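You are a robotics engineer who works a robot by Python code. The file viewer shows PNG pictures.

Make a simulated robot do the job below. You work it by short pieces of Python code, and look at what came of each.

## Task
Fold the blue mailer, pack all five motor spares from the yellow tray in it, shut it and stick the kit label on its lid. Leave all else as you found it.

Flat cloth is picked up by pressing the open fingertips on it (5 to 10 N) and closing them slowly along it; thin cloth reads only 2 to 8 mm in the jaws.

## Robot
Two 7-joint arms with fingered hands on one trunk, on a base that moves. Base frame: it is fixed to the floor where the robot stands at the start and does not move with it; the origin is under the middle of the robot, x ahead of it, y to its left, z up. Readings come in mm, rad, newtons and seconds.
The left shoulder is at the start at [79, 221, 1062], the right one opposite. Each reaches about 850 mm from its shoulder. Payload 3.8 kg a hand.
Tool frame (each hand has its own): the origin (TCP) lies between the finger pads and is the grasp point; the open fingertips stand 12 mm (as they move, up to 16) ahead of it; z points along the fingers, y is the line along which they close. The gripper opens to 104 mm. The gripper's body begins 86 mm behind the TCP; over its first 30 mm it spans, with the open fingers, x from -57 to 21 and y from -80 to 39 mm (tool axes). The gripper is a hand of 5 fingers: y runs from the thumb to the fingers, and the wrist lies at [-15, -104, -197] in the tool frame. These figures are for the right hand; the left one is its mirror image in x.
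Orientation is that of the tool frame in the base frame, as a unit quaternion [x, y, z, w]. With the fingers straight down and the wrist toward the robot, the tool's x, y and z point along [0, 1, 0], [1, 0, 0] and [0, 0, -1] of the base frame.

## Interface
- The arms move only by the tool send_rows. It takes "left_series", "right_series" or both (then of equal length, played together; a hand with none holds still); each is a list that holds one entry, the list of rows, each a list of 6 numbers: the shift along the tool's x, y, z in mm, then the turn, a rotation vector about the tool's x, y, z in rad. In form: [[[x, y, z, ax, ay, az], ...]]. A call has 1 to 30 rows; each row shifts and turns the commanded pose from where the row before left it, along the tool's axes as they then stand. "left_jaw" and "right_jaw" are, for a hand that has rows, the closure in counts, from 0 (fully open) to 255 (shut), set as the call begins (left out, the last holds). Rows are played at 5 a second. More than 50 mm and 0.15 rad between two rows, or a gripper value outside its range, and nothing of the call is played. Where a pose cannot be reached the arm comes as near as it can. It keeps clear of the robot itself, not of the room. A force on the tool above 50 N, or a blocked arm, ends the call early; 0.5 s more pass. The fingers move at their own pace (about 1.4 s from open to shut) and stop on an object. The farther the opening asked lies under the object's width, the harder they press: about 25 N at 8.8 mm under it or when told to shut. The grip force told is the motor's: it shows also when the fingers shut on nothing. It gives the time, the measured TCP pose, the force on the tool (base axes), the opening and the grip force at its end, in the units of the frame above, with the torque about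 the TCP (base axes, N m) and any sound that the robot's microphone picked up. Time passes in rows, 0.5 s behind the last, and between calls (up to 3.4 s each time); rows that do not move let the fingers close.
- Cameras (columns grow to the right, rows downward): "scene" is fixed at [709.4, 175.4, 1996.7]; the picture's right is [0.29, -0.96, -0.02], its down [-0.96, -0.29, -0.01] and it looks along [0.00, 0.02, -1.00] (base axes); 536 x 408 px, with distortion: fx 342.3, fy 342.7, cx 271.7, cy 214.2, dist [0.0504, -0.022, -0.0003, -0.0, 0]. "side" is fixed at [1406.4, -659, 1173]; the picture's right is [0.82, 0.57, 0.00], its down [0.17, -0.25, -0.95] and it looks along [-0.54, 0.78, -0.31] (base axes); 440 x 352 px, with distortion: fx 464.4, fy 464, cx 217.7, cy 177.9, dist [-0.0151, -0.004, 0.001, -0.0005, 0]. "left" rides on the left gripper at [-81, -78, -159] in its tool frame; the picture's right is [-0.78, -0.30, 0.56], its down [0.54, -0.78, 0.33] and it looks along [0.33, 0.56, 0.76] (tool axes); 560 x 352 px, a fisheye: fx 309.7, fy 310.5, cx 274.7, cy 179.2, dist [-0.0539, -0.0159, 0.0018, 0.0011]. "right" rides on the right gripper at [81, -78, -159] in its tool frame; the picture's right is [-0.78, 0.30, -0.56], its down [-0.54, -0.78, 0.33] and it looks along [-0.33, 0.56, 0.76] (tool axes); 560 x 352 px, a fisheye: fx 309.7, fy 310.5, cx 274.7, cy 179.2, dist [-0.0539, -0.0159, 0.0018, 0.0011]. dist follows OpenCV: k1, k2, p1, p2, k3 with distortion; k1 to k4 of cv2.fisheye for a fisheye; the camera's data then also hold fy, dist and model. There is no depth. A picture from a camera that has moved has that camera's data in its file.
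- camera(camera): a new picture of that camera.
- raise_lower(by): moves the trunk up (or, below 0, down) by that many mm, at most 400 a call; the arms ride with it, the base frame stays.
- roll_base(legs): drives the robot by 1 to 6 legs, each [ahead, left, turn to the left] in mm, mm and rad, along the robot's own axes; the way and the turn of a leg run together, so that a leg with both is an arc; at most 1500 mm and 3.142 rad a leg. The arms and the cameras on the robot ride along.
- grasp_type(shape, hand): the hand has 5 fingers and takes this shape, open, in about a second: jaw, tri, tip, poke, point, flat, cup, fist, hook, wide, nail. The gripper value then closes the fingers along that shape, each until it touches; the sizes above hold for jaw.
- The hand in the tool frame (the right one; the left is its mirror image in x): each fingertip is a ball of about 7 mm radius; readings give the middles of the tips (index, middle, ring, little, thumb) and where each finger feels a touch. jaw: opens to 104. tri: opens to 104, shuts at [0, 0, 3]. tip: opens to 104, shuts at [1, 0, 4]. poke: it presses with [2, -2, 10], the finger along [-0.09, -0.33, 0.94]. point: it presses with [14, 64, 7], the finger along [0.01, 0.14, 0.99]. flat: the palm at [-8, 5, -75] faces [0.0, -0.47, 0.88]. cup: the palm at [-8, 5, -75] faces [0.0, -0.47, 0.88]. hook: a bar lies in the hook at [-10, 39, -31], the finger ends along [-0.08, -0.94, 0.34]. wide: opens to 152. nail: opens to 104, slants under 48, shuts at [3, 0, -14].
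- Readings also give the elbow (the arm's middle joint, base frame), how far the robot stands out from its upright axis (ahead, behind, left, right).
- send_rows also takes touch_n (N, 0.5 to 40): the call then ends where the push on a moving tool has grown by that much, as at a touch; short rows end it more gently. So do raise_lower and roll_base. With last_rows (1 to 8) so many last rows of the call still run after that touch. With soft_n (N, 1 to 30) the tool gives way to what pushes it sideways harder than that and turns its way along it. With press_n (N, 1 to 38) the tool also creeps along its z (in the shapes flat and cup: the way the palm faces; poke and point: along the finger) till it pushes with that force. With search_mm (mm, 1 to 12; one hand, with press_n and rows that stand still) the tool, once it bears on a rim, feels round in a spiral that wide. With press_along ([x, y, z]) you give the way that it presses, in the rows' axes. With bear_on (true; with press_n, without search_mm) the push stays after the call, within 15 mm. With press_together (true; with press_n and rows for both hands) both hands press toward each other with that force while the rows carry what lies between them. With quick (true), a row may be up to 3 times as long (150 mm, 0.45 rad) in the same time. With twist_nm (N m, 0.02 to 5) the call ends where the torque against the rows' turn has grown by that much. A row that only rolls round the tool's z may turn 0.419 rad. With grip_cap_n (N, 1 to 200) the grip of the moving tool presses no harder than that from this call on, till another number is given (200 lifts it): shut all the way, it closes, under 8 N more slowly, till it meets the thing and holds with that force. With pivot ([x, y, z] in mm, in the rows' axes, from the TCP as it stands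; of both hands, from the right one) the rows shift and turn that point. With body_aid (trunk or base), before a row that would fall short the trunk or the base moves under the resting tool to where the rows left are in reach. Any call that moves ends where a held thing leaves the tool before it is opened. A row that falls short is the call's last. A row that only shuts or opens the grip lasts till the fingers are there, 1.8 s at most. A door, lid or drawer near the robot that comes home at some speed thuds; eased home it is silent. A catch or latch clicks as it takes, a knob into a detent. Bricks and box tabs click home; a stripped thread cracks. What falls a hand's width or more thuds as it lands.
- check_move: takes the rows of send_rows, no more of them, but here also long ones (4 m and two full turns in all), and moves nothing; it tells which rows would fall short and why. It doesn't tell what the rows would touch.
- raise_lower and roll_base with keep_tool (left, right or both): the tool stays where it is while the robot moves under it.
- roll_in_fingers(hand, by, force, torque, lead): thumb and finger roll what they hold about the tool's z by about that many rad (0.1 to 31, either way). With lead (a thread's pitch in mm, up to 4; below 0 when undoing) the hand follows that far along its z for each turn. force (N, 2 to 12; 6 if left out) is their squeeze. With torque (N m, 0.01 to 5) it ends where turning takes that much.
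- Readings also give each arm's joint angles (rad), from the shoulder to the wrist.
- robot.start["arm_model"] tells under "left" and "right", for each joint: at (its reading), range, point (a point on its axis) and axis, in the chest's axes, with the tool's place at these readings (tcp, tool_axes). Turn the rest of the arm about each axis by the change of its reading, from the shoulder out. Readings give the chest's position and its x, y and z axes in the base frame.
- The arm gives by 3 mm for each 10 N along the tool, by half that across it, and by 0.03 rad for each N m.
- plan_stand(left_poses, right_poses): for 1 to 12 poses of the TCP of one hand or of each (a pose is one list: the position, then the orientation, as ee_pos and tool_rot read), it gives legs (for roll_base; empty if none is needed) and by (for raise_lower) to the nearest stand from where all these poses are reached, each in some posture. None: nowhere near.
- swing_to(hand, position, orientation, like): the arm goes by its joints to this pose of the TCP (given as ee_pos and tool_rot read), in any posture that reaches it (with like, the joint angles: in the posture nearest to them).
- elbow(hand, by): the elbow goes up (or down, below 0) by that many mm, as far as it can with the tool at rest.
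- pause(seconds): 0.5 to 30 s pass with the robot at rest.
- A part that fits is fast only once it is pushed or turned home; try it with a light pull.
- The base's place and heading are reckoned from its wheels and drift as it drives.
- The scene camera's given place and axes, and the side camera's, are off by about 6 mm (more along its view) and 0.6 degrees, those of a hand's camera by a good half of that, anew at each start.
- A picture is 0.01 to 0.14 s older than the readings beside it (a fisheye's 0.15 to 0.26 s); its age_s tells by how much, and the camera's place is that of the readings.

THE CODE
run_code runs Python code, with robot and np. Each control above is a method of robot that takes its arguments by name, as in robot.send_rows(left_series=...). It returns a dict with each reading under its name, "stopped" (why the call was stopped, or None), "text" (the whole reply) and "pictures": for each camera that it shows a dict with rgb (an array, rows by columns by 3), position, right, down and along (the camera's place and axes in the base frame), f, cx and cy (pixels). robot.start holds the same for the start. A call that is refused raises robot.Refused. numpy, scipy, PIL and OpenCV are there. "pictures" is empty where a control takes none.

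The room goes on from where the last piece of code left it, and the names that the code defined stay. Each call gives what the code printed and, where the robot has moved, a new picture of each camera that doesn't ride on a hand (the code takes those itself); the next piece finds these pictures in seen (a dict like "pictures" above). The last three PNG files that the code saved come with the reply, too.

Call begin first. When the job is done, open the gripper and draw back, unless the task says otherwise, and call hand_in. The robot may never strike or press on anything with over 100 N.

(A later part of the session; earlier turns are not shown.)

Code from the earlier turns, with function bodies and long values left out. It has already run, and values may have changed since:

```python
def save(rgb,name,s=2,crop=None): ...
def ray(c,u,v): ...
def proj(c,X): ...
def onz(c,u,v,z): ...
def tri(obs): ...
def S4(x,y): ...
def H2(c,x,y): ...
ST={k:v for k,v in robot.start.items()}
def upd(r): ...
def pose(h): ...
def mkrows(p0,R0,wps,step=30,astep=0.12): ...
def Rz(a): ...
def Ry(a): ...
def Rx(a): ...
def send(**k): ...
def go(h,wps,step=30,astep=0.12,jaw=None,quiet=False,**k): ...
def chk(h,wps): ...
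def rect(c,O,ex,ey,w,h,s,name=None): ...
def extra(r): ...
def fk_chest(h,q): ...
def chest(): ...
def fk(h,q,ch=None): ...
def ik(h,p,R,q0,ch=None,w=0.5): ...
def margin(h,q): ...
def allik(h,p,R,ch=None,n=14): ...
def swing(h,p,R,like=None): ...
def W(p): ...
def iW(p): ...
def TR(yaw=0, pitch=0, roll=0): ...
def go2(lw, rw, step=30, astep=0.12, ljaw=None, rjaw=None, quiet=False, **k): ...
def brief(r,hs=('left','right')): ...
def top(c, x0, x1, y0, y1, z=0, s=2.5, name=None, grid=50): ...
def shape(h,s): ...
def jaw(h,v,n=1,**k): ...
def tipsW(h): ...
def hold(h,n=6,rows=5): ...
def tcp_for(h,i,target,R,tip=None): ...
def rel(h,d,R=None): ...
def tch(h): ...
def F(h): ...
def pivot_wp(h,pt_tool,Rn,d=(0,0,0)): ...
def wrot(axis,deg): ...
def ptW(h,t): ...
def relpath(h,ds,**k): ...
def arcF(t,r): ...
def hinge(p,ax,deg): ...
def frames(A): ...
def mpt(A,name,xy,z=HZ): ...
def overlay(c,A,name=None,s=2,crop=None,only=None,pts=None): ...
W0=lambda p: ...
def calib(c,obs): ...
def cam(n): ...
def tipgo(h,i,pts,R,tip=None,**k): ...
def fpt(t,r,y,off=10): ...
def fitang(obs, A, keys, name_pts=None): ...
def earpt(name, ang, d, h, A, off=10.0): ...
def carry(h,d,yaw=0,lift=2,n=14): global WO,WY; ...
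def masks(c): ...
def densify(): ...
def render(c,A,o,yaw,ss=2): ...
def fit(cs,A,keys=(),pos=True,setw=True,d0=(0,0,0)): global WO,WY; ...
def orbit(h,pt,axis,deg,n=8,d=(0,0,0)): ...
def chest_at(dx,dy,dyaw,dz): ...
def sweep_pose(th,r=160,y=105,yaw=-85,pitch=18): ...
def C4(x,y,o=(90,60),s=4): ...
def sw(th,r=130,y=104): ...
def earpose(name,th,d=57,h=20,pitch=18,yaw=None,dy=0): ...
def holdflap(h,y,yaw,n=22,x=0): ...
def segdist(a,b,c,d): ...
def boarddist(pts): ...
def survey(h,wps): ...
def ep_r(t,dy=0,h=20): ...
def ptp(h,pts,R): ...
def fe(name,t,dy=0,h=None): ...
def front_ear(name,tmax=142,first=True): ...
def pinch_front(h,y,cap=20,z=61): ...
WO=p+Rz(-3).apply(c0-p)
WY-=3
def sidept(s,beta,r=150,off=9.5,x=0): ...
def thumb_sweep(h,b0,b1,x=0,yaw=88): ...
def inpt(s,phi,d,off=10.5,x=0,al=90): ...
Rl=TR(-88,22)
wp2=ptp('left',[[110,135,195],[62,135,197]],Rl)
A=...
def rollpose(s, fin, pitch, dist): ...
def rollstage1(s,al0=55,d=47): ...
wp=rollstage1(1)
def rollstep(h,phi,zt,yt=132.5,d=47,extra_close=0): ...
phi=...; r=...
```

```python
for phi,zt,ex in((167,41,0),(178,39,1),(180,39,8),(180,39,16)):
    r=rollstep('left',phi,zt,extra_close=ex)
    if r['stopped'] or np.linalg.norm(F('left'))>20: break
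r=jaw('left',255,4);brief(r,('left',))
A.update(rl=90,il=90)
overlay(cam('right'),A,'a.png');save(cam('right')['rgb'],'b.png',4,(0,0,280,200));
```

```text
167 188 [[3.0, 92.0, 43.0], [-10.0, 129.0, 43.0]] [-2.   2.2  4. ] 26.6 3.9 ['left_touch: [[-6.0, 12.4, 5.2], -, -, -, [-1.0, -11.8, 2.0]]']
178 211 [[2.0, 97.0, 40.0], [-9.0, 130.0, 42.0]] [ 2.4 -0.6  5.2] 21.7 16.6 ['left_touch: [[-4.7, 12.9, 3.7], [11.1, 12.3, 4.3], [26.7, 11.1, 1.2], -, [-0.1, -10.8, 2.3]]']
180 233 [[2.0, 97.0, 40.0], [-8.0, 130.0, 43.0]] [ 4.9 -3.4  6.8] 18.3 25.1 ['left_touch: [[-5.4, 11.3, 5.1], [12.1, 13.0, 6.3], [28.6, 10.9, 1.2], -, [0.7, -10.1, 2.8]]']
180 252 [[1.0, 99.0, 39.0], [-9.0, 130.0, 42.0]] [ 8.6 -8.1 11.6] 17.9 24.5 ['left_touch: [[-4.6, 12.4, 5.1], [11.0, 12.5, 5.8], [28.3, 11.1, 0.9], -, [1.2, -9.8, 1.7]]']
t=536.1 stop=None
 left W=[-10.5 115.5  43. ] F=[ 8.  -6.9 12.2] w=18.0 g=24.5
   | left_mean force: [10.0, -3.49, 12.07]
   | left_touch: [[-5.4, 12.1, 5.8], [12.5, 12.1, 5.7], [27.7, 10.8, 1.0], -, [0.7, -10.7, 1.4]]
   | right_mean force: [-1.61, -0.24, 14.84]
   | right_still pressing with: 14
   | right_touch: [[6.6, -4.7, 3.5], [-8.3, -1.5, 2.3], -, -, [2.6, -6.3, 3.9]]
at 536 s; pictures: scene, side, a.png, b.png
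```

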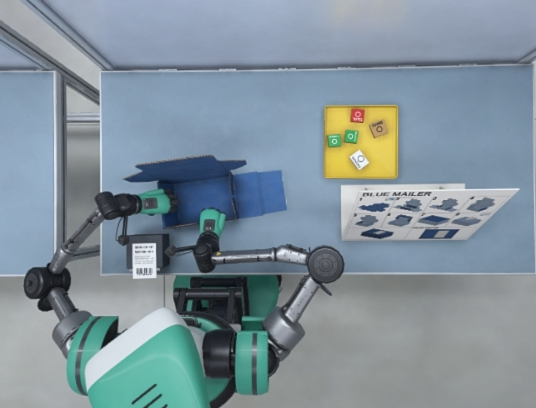

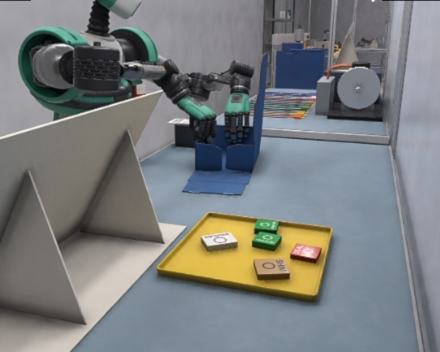

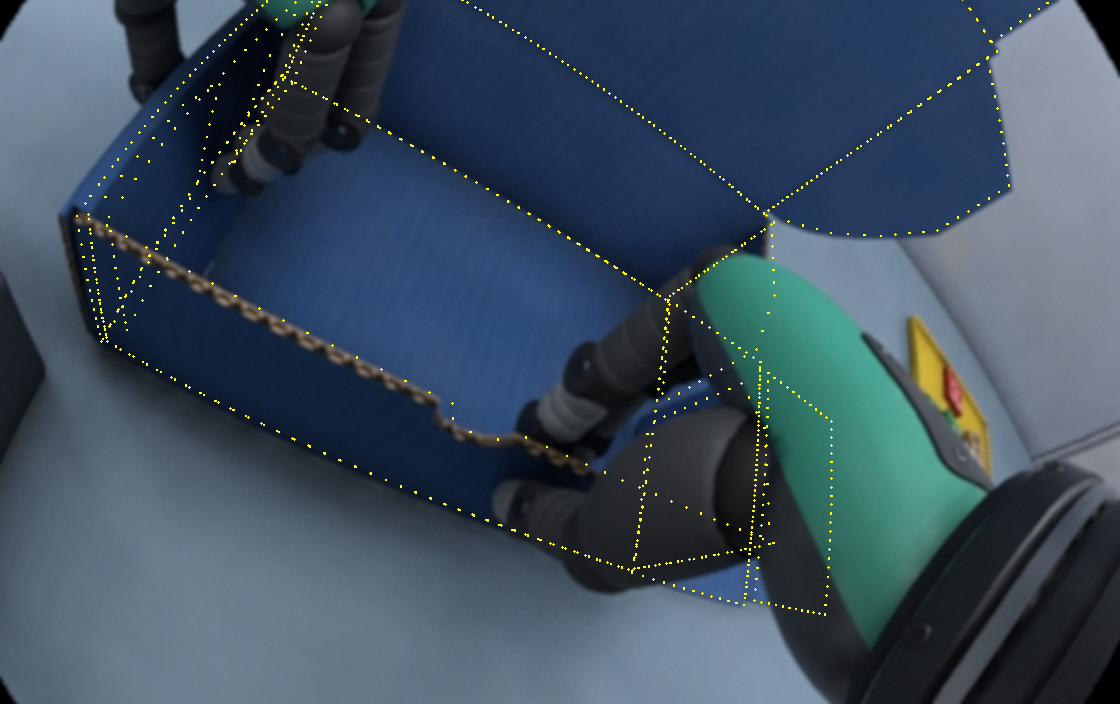

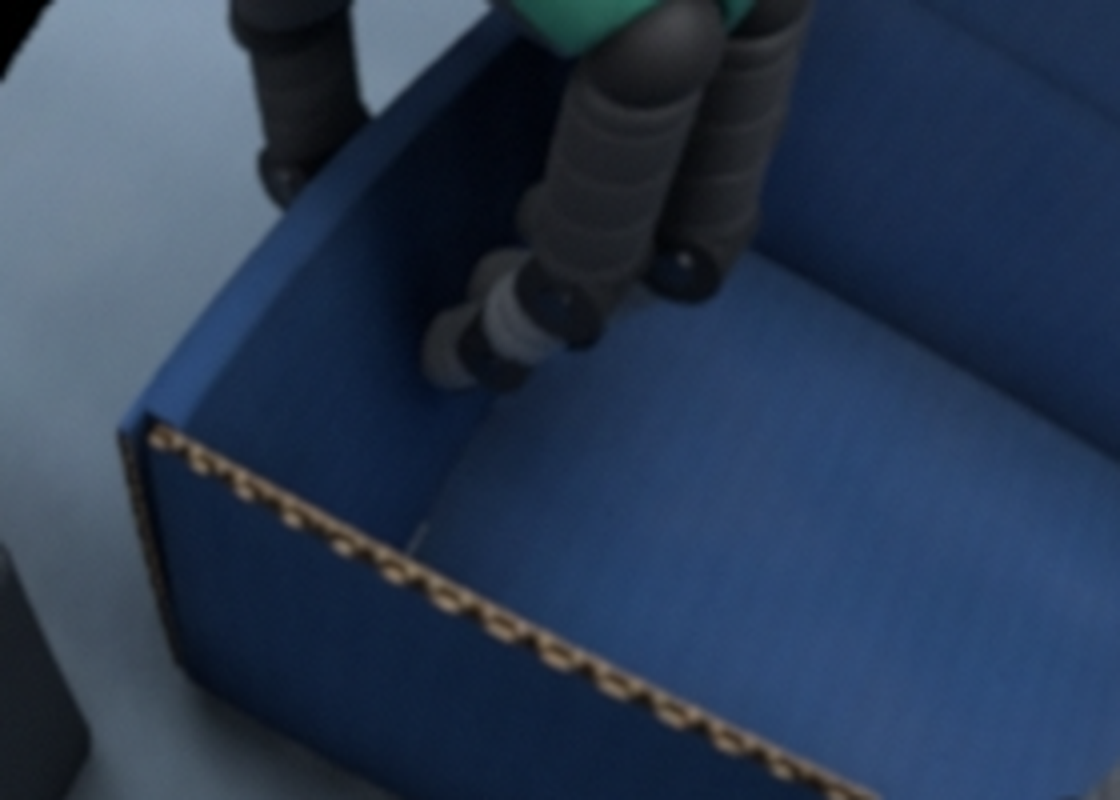

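```python
cR=cam('right');print(iW(onz(cR,(418+.5)/4-.5,(540+.5)/4-.5,805)))
r=jaw('left',195,2);print(ST['left_width'],F('left'))
relpath('left',[[1.5,-1,2]],quiet=True);print(tipsW('left')[[1,4]].round(),F('left'))
relpath('left',[[0,-2,-10],[0,-3,-21]],step=3,touch_n=12);print(tipsW('left')[[1,4]].round(),F('left'))
r=jaw('left',255,5,grip_cap_n=200);brief(r,('left',));print(tipsW('left')[[1,4]].round())
save(cam('right')['rgb'],'b.png',4,(0,0,280,200));
```

```text
[-32.41  94.3    4.  ]
25.3 [-0.7 -0.7  0.4]
[[ -1.  99.  34.]
 [-11. 138.  37.]] [ 0.1 -1.2  0.8]
t=541.3 stop=None
 left W=[-12.1 113.7  18.8] F=[-0.8 -2.   2.5] w=24.3 g=0.1
   | left_touch: [[-6.3, 14.9, 5.6], [11.3, 14.2, 6.2], -, -, -]
   | right_still pressing with: 14
   | right_touch: [[6.8, -3.8, 3.5], [-7.8, -2.0, 1.5], -, -, [3.6, -6.7, 3.0]]
[[ -1.  94.  14.]
 [-12. 134.  17.]] [-0.8 -2.   2.5]
t=543.2 stop=None
 left W=[-10.5 120.7  16.1] F=[ 1.   9.  -0.7] w=12.8 g=24.6
   | left_mean force: [-1.26, 3.97, 1.06]
   | left_touch: [[-5.7, 5.6, 1.9], [11.1, 5.3, 1.0], [28.0, 6.4, 0.0], -, [-0.3, -4.2, 1.5]]
   | right_mean force: [0.39, -2.7, 14.52]
   | right_still pressing with: 14
   | right_touch: [[7.2, -3.5, 3.8], [-7.4, -2.1, 2.2], -, -, [3.2, -6.8, 3.2]]
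[[  0. 110.  14.]
 [-10. 128.  15.]]
at 543 s; pictures: scene, side, b.png
```

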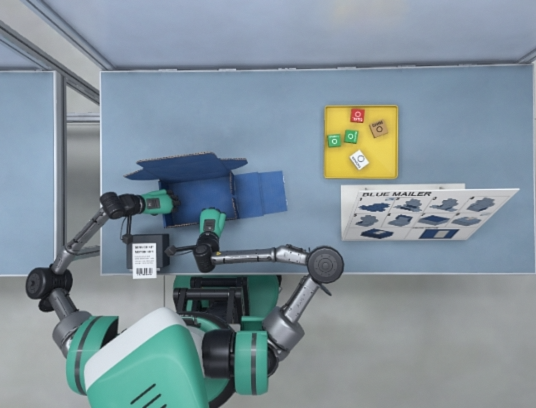

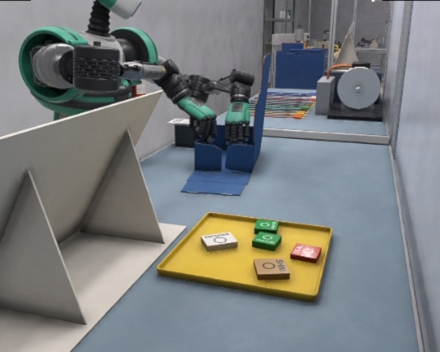

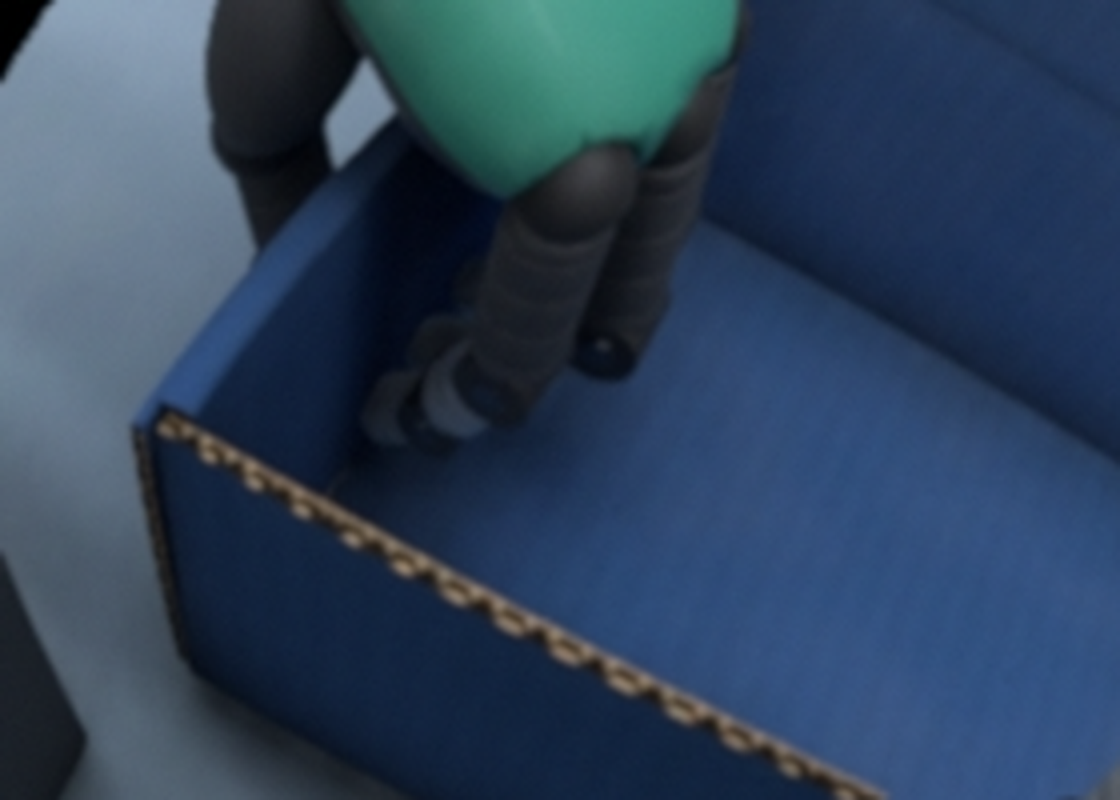

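```python
print(ST['text'][-700:])
cR=cam('right');print(iW(onz(cR,(337+.5)/4-.5,(485+.5)/4-.5,805)))
r=jaw('left',165,4);brief(r,('left',));print(tipsW('left')[[1,4]].round())
cR=cam('right');save(np.clip(np.asarray(cR['rgb'])*1.8,0,255),'b.png',4,(0,0,280,200));
```

```text
[-0.02, 0.06, 0.05]
right_width: 0.0
right_grasp_force: 20.4
right_shape: tri
right_fingertips: [[8.7, 0.3, 3.2], [-7.6, 3.1, 2.4], [-25.1, -4.3, -65.2], [-37.0, -5.5, -71.7], [1.9, -11.1, 3.3]]
right_touch: [[7.2, -3.5, 3.8], [-7.4, -2.1, 2.2], -, -, [3.2, -6.8, 3.2]]
right_joint angles: [1.85, 0.721, -1.716, 2.354, 0.881, -1.522, 1.686]
right_elbow: [638.5, 26.2, 1092.5]
left joints allow a turn about the tool's z of: [2.793, -3.142]
trunk travel left (down, up): [-166.0, 291.0]
robot x, y, heading: [229.1, 311.8, 0.291]
stands out: [530.0, 368.0, 507.0, 446.0]
chest position: [259.2, 324.1, 1090.4]
chest axes: [[0.9344, 0.282, -0.2178], [-0.2891, 0.9573, -0.0006], [0.2084, 0.0636, 0.976]]
[-29.97 113.48   4.  ]
t=545.1 stop=None
 left W=[-12.1 116.   16.2] F=[-0.3  0.   0.6] w=37.7 g=0.1
   | left_mean force: [-0.51, 2.02, 0.01]
   | right_mean force: [0.78, -3.7, 14.21]
   | right_still pressing with: 14
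   | right_touch: [[6.5, -3.9, 3.4], [-8.6, -2.3, 2.0], -, -, [3.0, -5.5, 2.9]]
   | heard: click, click
[[ -1.  90.  11.]
 [-12. 144.  14.]]
at 545 s; pictures: scene, side, b.png
```

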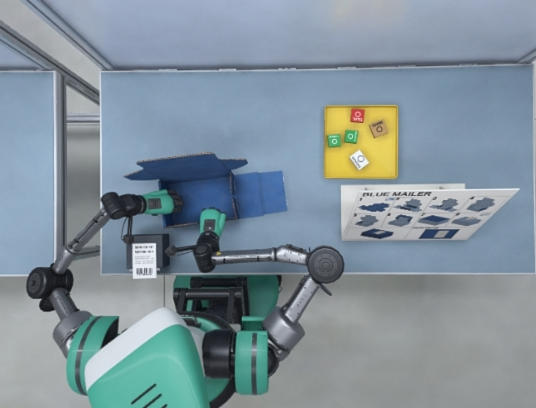

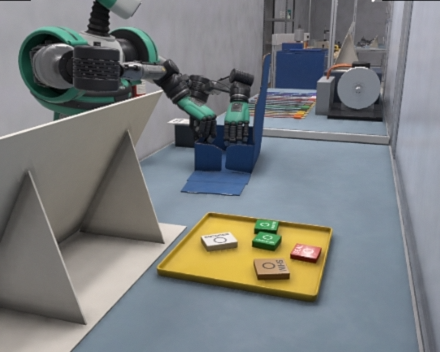

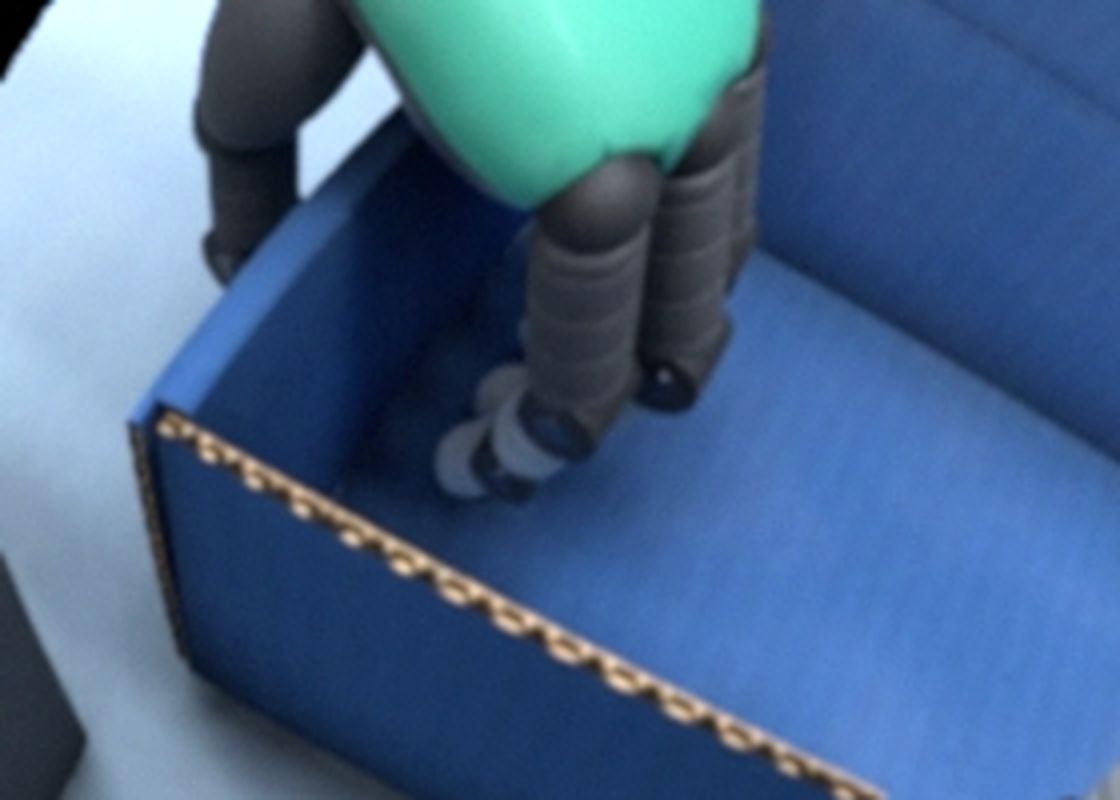

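```python
A.update(sl=90,rl=90,il=90,fl=90,bl=90)
relpath('left',[[0,0,40],[0,0,110],[-10,60,160]],step=20,quiet=True)
jaw('right',150,3);relpath('right',[[0,0,50],[0,-20,100]],quiet=True)
go('right',[(W([-40,-230,170]),TR(50,5))],quiet=True)
shape('left','tri');jaw('left',150,2);shape('right','nail');jaw('right',140,2)
go('left',[(W([-82,35,150]),TR(0,0))],quiet=True)
A['f']=89
cS=cam('scene');cR=cam('right');cL=cam('left');A=fit([cS,cR,cL],A,['b'])
overlay(cR,A,'a.png');overlay(cL,A,'b.png');print(WO,WY,ST['left_joint angles'])
```

```text
fit [-0.4 -0.7 -0.4] {'b': np.float64(84.9)} 3739
[698.33 448.08 801.  ] 23.975770467188198 [1.696, 0.483, -1.271, 2.286, 1.016, -1.991, 1.714]
at 563 s; pictures: scene, side, a.png, b.png
```

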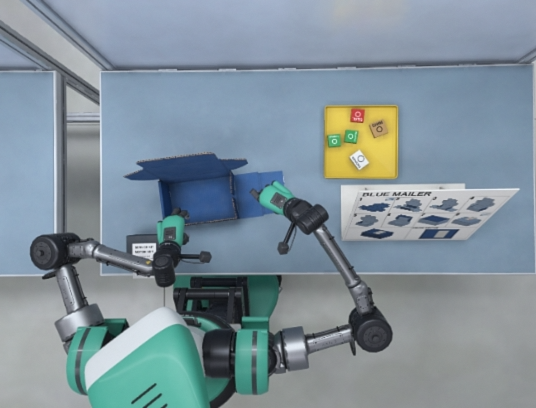

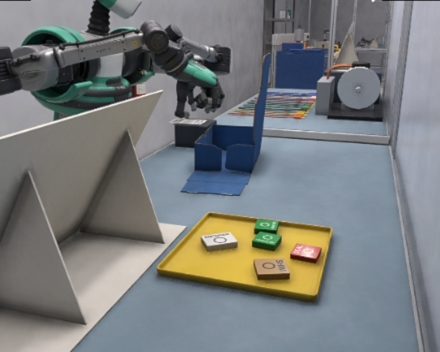

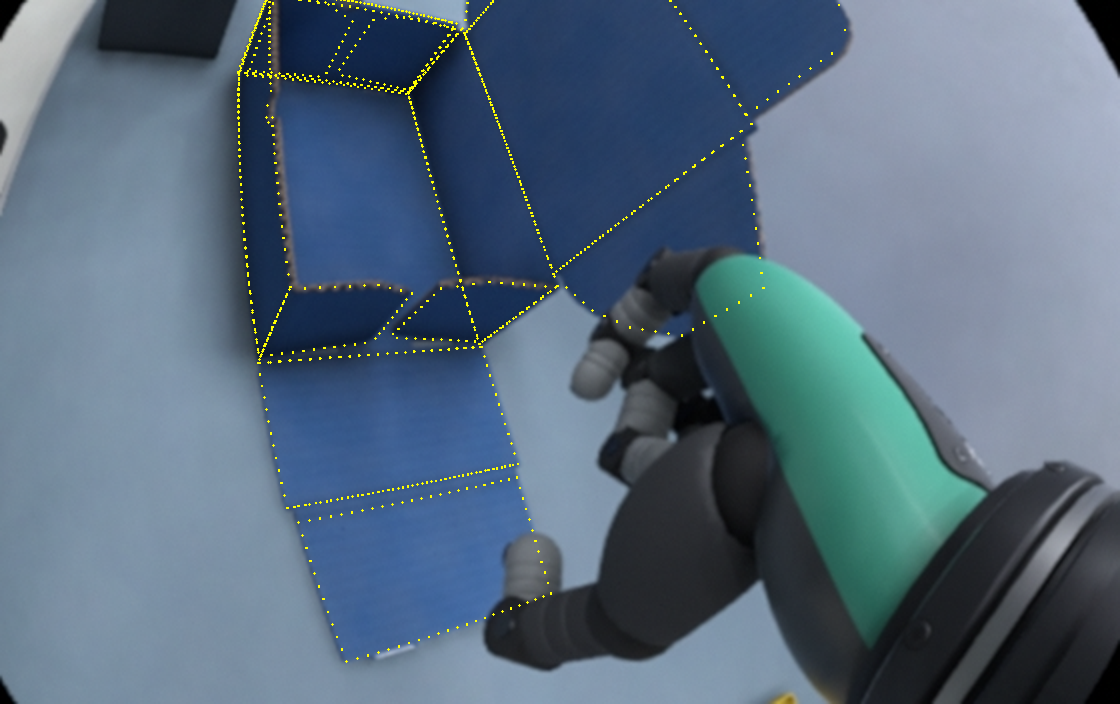

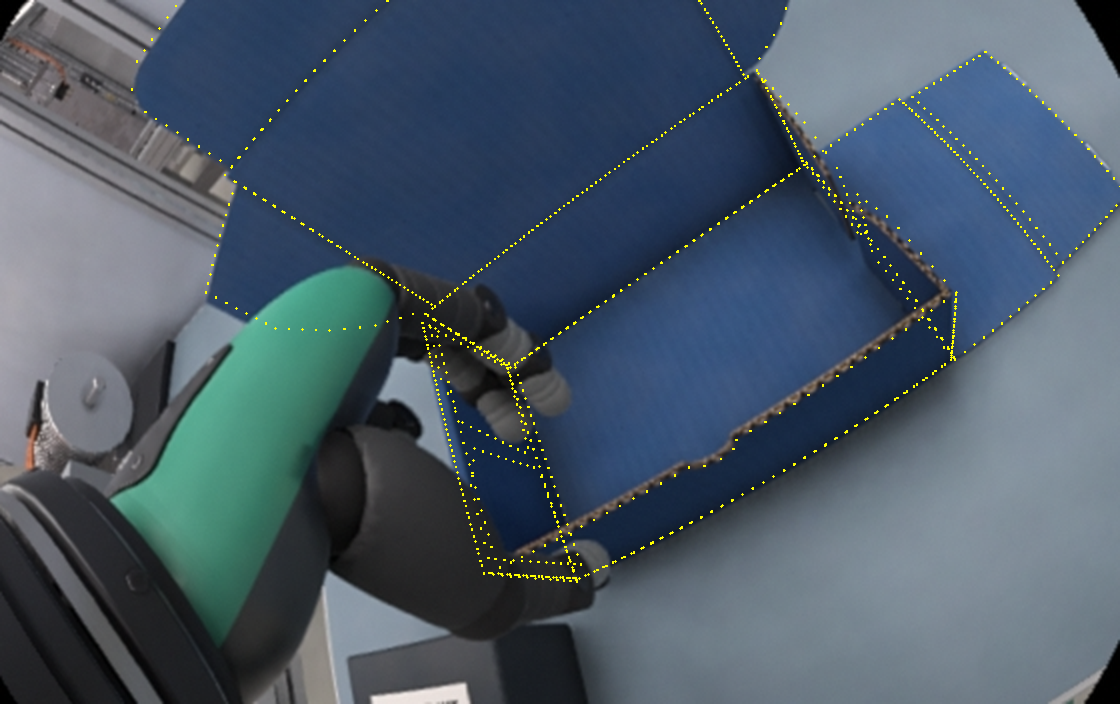

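```python
r=upd(robot.raise_lower(by=45,keep_tool='both'));brief(r);print(ST['left_joint angles'],ST['right_joint angles'])
pinch_front('left',35)
carry('left',[28,70,0],-6,lift=1,n=10)
cS=cam('scene');cR=cam('right');cL=cam('left');A=fit([cS,cR,cL],A)
overlay(cR,A,'a.png');overlay(cS,A,'c.png',6,(100,120,290,260));print(WO,WY,ST['left_joint angles'])
Rr=TR(84,22)
survey('right',[(tcp_for('right',4,[-12,-322,z],Rr),Rr) for z in (110,19)]+thumb_sweep('right',12,88,yaw=88)[::5])
r=chk('left',orbit('left',[79,0,0],[0,1,0],20,n=3))
```

```text
t=564.0 stop=None
 left W=[-81.7  34.1 149.4] F=[-0.4 -0.   0.3] w=42.8 g=0.1
 right W=[ -39.1 -229.9  167. ] F=[ 0.5 -0.6 -0.5] w=46.8 g=0.1
[1.593, 0.522, -1.395, 2.267, 0.901, -1.876, 1.71] [1.747, 1.398, -1.508, 1.969, 1.948, -0.981, -0.524]
every row is in reach
left fingertips at the last pose, as now bent (base frame): [[642.0, 451.0, 858.0], [634.0, 468.0, 858.0], [596.0, 468.0, 917.0], [590.0, 478.0, 924.0], [585.0, 436.0, 859.0]]
t=571.2 stop=None
 left W=[-80.3  35.2  59.7] F=[0.2 1.  0.3] w=1.6 g=19.7
   | left_mean force: [-0.05, 0.08, 0.12]
   | left_touch: [[-8.3, 3.5, 4.1], [9.2, 2.3, 2.2], -, -, [0.3, 0.1, 1.7]]
   | right_mean force: [-0.11, 0.04, 0.07]
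t=573.9 stop=None
 left W=[-46.4 115.1  60.7] F=[ 0.5  0.2 -0.3] w=1.2 g=20.2
   | left_touch: [[-9.0, 0.7, 3.9], [8.7, 3.4, 2.8], -, -, [-1.0, -1.1, 1.5]]
fit [-13.2 -13.   -9.9] {} 3804
[686.93 506.96 801.  ] 8.081075940686878 [1.466, 0.908, -1.571, 2.34, 0.665, -1.478, 1.497]
0.0 [ 1.52  1.47 -1.57  1.89  2.51 -0.88 -1.37] el [-294. -612.  318.] wr [ -10. -459.  252.] cam [-101. -411.  226.] board 110 363
0.0 [ 1.35  1.37 -1.63  1.77  2.6  -0.78 -1.63] el [-274. -602.  296.] wr [ -10. -459.  161.] cam [-101. -411.  135.] board 92 334
0.0 [ 1.4   1.24 -1.65  1.75  2.53 -0.77 -1.53] el [-240. -582.  288.] wr [  12. -408.  168.] cam [ -83. -366.  142.] board 125 298
0.0 [ 1.6   1.22 -1.67  1.86  2.29 -0.79 -1.15] el [-229. -578.  310.] wr [  13. -366.  242.] cam [ -82. -327.  212.] board 166 299
0.0 [ 1.76  1.08 -1.7   1.9   2.12 -0.82 -0.83] el [-197. -554.  331.] wr [  13. -303.  297.] cam [ -82. -266.  263.] board 207 279
0.0 [ 1.82  0.92 -1.71  1.86  2.07 -0.78 -0.66] el [-164. -518.  344.] wr [  13. -241.  318.] cam [ -82. -205.  285.] board 229 257
every row is in reach
left fingertips at the last pose, as now bent (base frame): [[645.0, 529.0, 903.0], [643.0, 547.0, 904.0], [650.0, 563.0, 974.0], [646.0, 574.0, 980.0], [634.0, 536.0, 909.0]]
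at 574 s; pictures: scene, side, a.png, c.png
```

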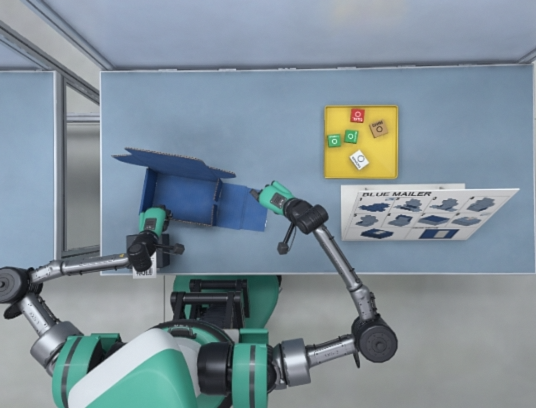

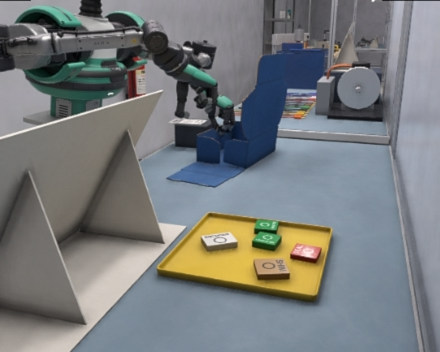

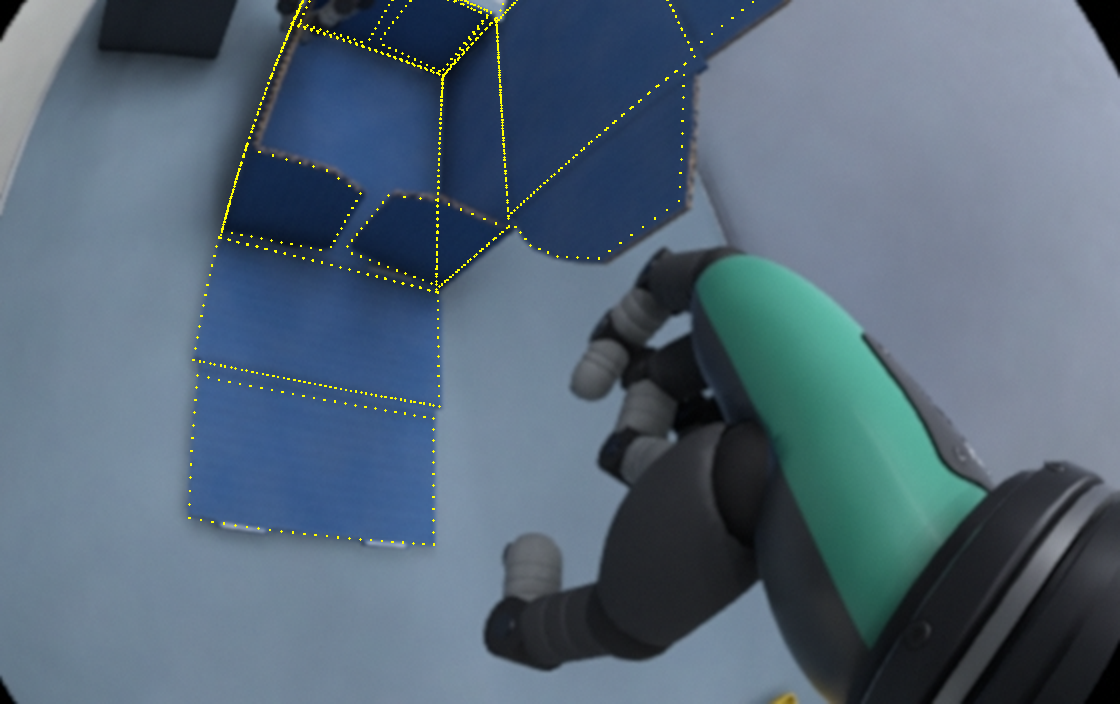

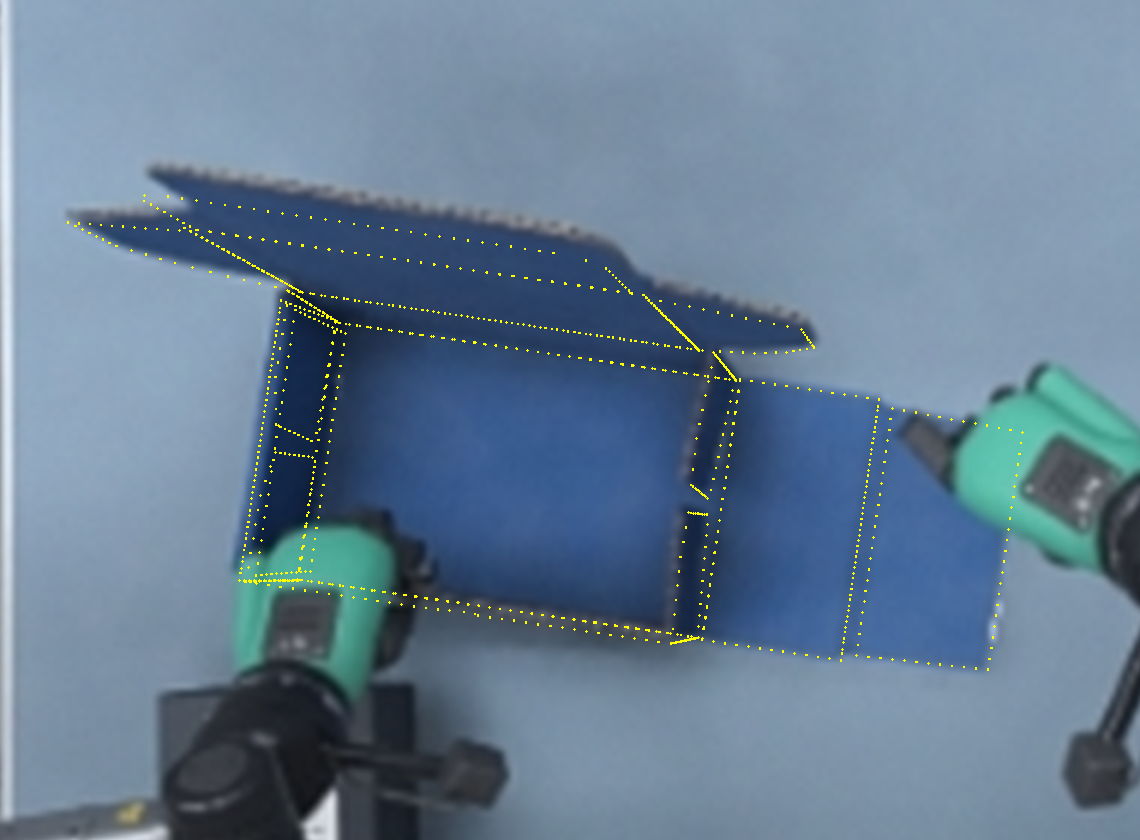

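```python
cs=cam('scene');cd=cam('side');cr=cam('right');cl=cam('left')
overlay(cs,A,'a.png',s=3,crop=(100,60,400,300));overlay(cd,A,'b.png',s=2.5);overlay(cr,A,'c.png',s=2)
for h in('left','right'): print(h,iW(pose(h)[0]).round(),tipsW(h).round().tolist(),F(h))
```

```text
left [-73.  38.  61.] [[-67.0, 29.0, 57.0], [-65.0, 47.0, 59.0], [-82.0, 62.0, 127.0], [-86.0, 73.0, 131.0], [-79.0, 37.0, 59.0]] [ 0.5  0.3 -0.3]
right [  28. -292.  167.] [[39.0, -264.0, 184.0], [33.0, -303.0, 214.0], [47.0, -313.0, 222.0], [56.0, -319.0, 227.0], [13.0, -321.0, 179.0]] [-0.4  0.6 -0.2]
at 574 s; pictures: a.png, b.png, c.png
```

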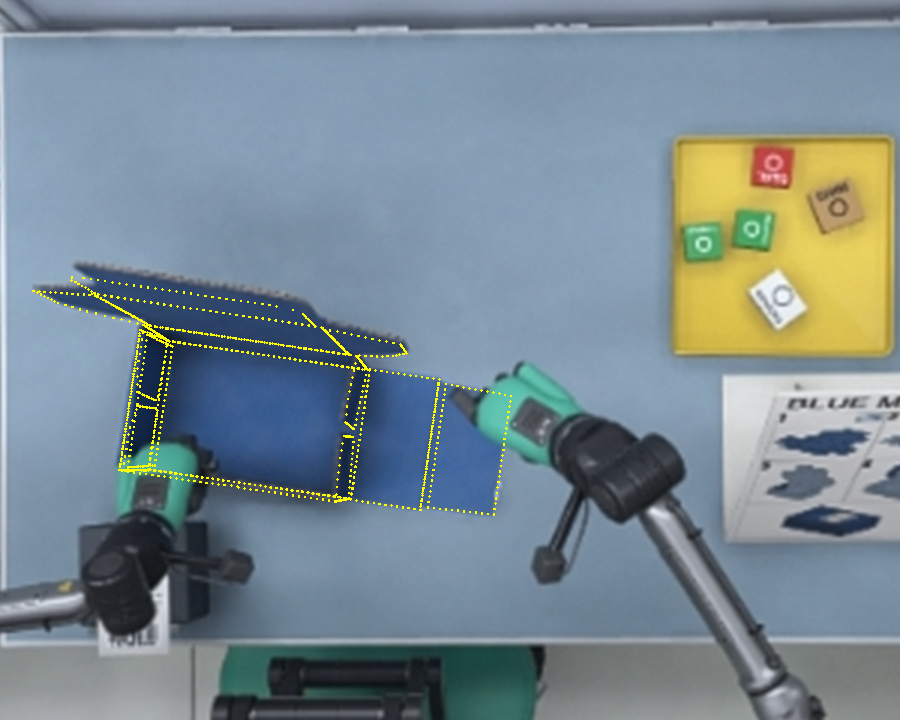

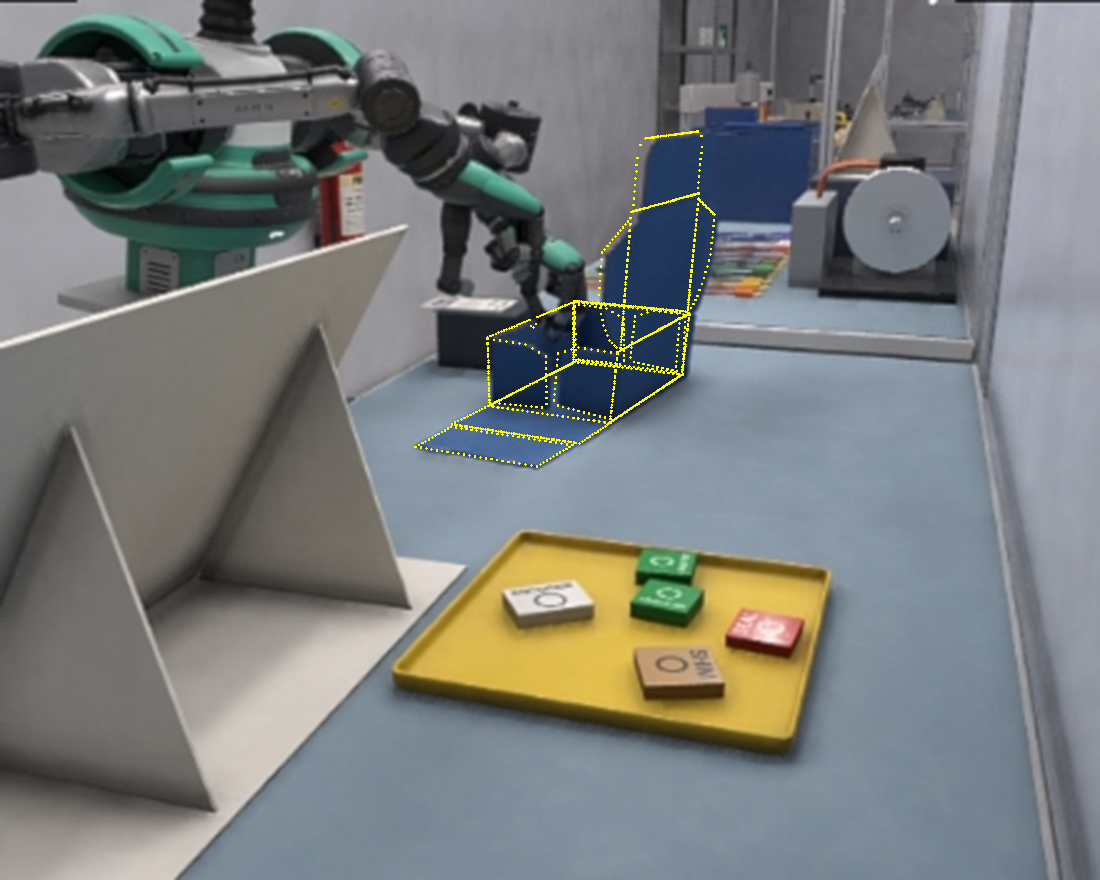

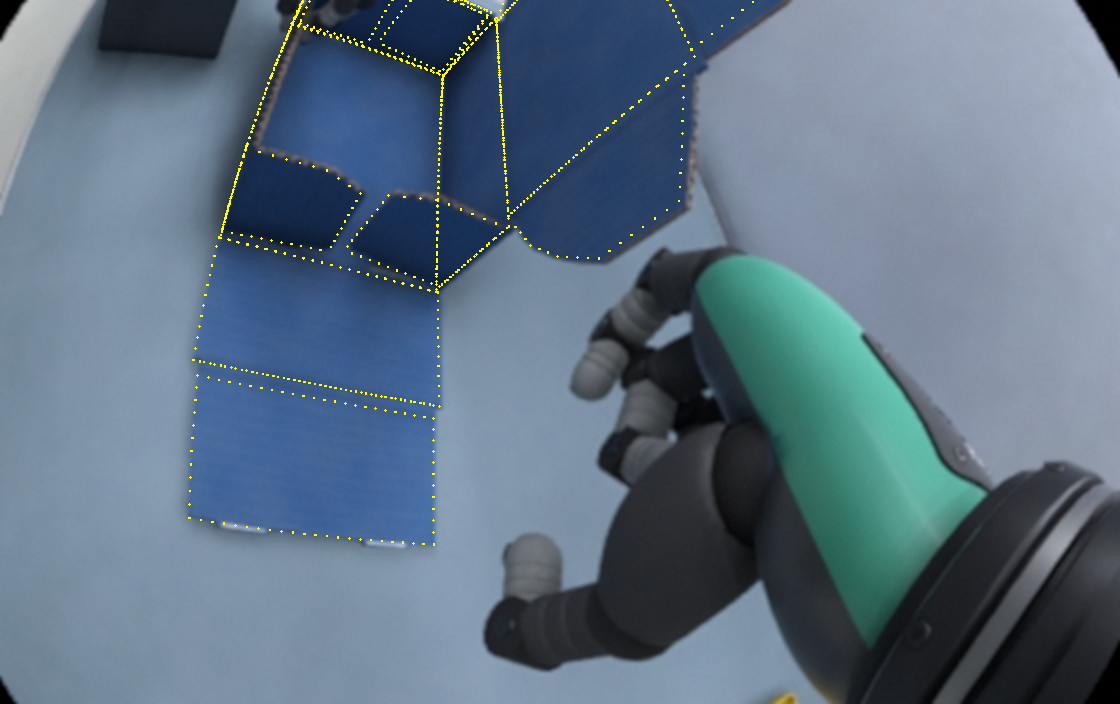

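```python
Rr=TR(84,22)
r=tipgo('right',4,[[-12,-325,130]],Rr,step=20,astep=0.08)
r=go('left',orbit('left',[79,0,0],[0,1,0],20,n=6),step=10,astep=0.05)
print(extra(r))
cs=cam('scene');cd=cam('side');cr=cam('right')
def tipped(p,deg=20):
    c=np.array([79,0,0.]);return c+Ry(deg).apply(np.array(p,float)-c)
pts=[tipped(p) for p in [(-72,-290,2),(72,-290,2),(-12,-290,2),(-76,-120,2),(-76,-120,84)]]
print(np.round(pts))
overlay(cd,None,'b.png',s=2.5,pts=pts);overlay(cr,None,'c.png',s=2,pts=pts)
```

```text
t=575.5 stop=None
 right W=[  -6.2 -291.   128.9] F=[-0.3 -0.4  0.1] w=46.8 g=0.0
   | left_touch: [[-9.1, 1.0, 3.7], [10.1, 4.0, 1.6], -, -, [-0.5, -1.3, 1.5]]
t=578.4 stop=None
 left W=[-41.1  36.5 111.1] F=[-0.4 -0.6  0.4] w=2.7 g=19.7
   | left_touch: [[-4.6, 1.9, 3.7], [10.4, 3.4, 2.1], -, -, [-0.4, -1.4, 2.1]]
['left_touch: [[-4.6, 1.9, 3.7], [10.4, 3.4, 2.1], -, -, [-0.4, -1.4, 2.1]]', "left joints allow a turn about the tool's z of: [2.793, -2.269]"]
[[ -62. -290.   54.]
 [  73. -290.    4.]
 [  -6. -290.   33.]
 [ -66. -120.   55.]
 [ -38. -120.  132.]]
at 578 s; pictures: scene, side, b.png, c.png
```

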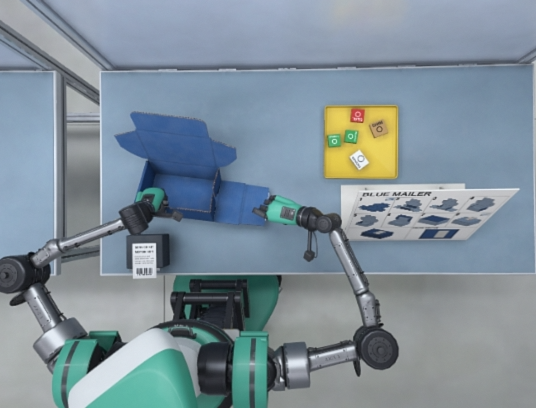

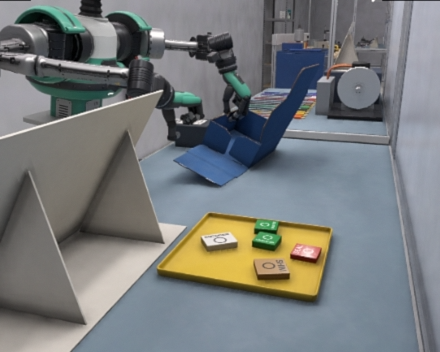

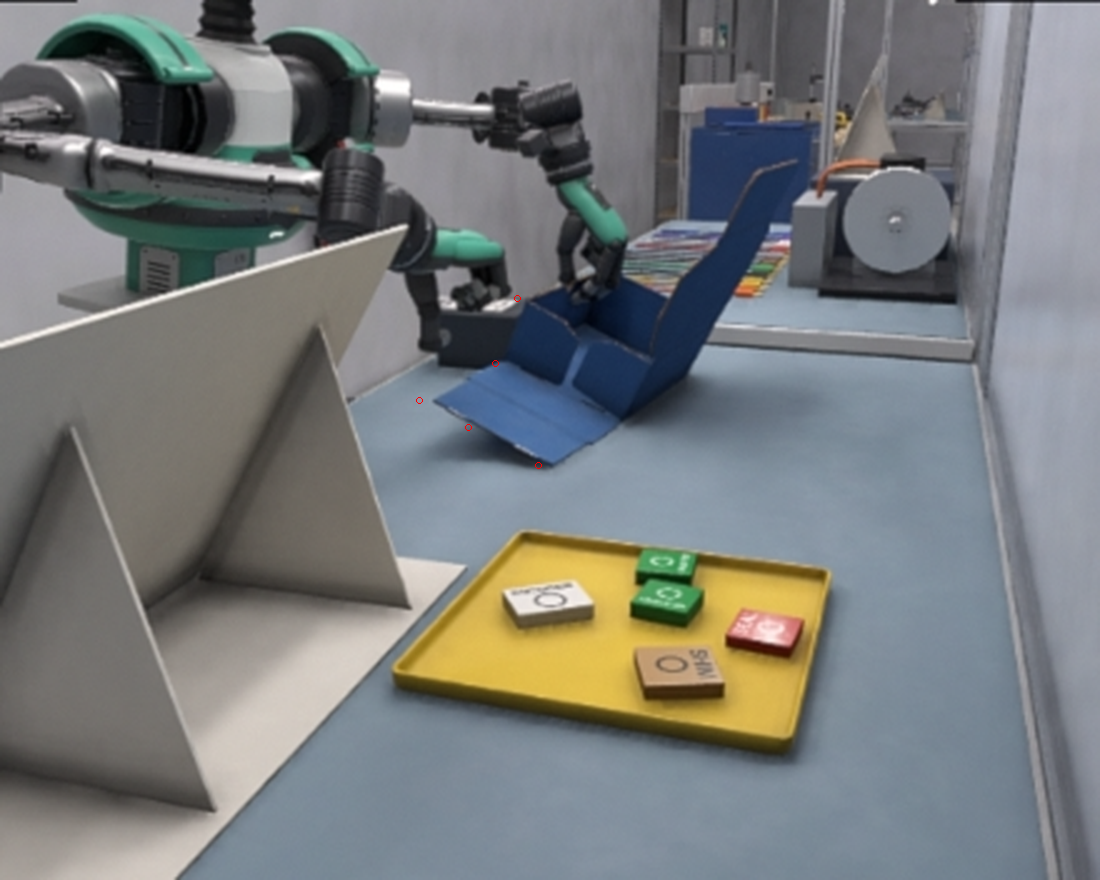

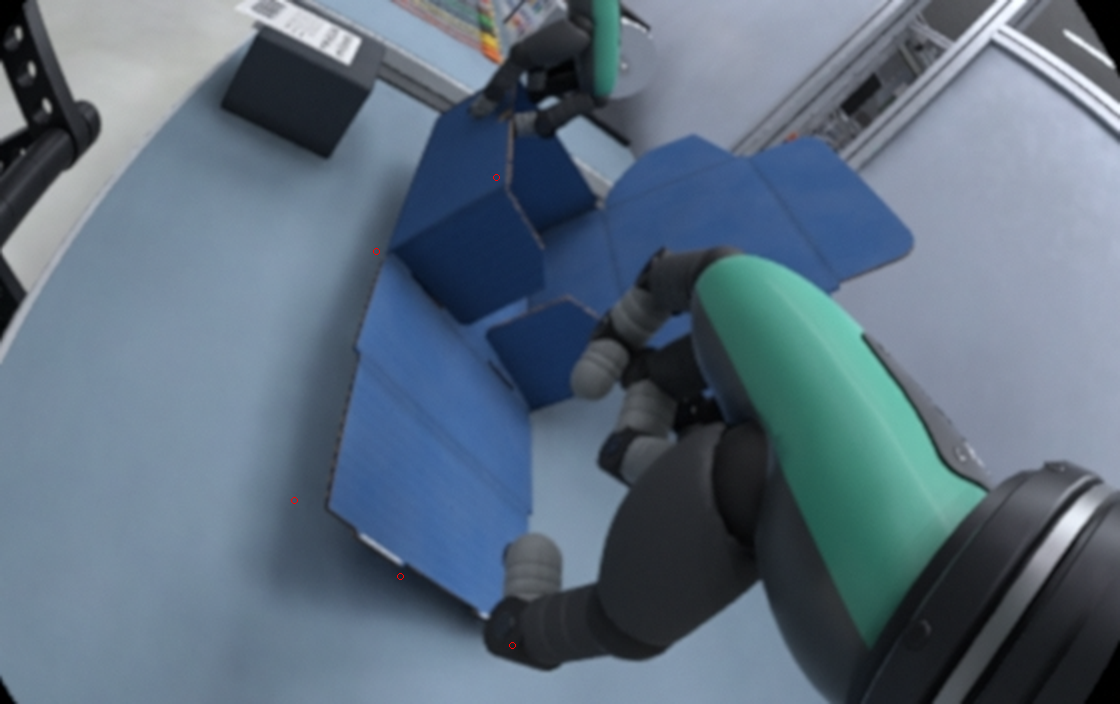

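```python
X,e=tri([(cr,328/2-.25,507/2-.25),(cd,434/2.5-.3,402/2.5-.3)]);print('front outer',iW(X).round(),e)
print('back outer',iW(onz(cd,552/2.5-.3,465/2.5-.3,805)).round())
X,e=tri([(cr,392/2-.25,250/2-.25),(cd,508/2.5-.3,362/2.5-.3)]);print('front base corner',iW(X).round(),e)
print('back base corner',iW(onz(cr,530/2,410/2,804)).round(),iW(onz(cd,620/2.5,418/2.5,804)).round())
```

```text
front outer [ -48. -285.   53.] [0.4, 0.4]
back outer [  83. -281.    4.]
front base corner [ -57. -107.   54.] [0.6, 0.6]
back base corner [  85. -111.    3.] [  82. -101.    3.]
at 578 s; pictures: none, as the robot has not moved
```

```python
Rr=TR(87,22)
wp=[(tcp_for('right',4,p,Rr),Rr) for p in [[-2,-318,90],[-2,-310,50],[-2,-308,19]]]
print('every row' in chk('right',wp)['text'])
r=go('right',wp,step=15,astep=0.06)
print(tipsW('right').round().tolist())
cr=cam('right');save(cr['rgb'],'b.png',2)
r=tipgo('right',4,[[-2,-274,17]],Rr,step=6)
print(tipsW('right').round().tolist())
cr=cam('right');save(cr['rgb'],'c.png',2)
```

```text
every row is in reach
right fingertips at the last pose, as now bent (base frame): [[723.0, 258.0, 842.0], [737.0, 214.0, 860.0], [753.0, 210.0, 866.0], [765.0, 208.0, 871.0], [728.0, 200.0, 820.0]]
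True
t=580.6 stop=None
 right W=[   1.1 -274.7   17.3] F=[-0.2 -0.4  0.5] w=47.0 g=0.1
   | left_touch: [[-8.4, 1.3, 3.8], [9.1, 4.4, 1.2], -, -, [-1.5, -0.4, 2.2]]
   | right_touch: [[5.3, 28.5, -5.8], -, -, -, -]
[[2.0, -251.0, 42.0], [10.0, -297.0, 59.0], [26.0, -304.0, 66.0], [36.0, -307.0, 71.0], [-3.0, -309.0, 19.0]]
t=582.2 stop=None
 right W=[   0.9 -239.4   13.6] F=[ 0.6 -1.   1.9] w=47.1 g=0.0
   | left_touch: [[-9.4, 0.6, 2.8], [11.5, 3.4, 1.2], -, -, [0.3, -1.1, 2.2]]
   | right_touch: [[3.6, 28.5, -6.0], -, -, -, -]
[[2.0, -215.0, 37.0], [9.0, -261.0, 56.0], [25.0, -267.0, 63.0], [35.0, -271.0, 68.0], [-3.0, -274.0, 16.0]]
at 582 s; pictures: scene, side, b.png, c.png
```

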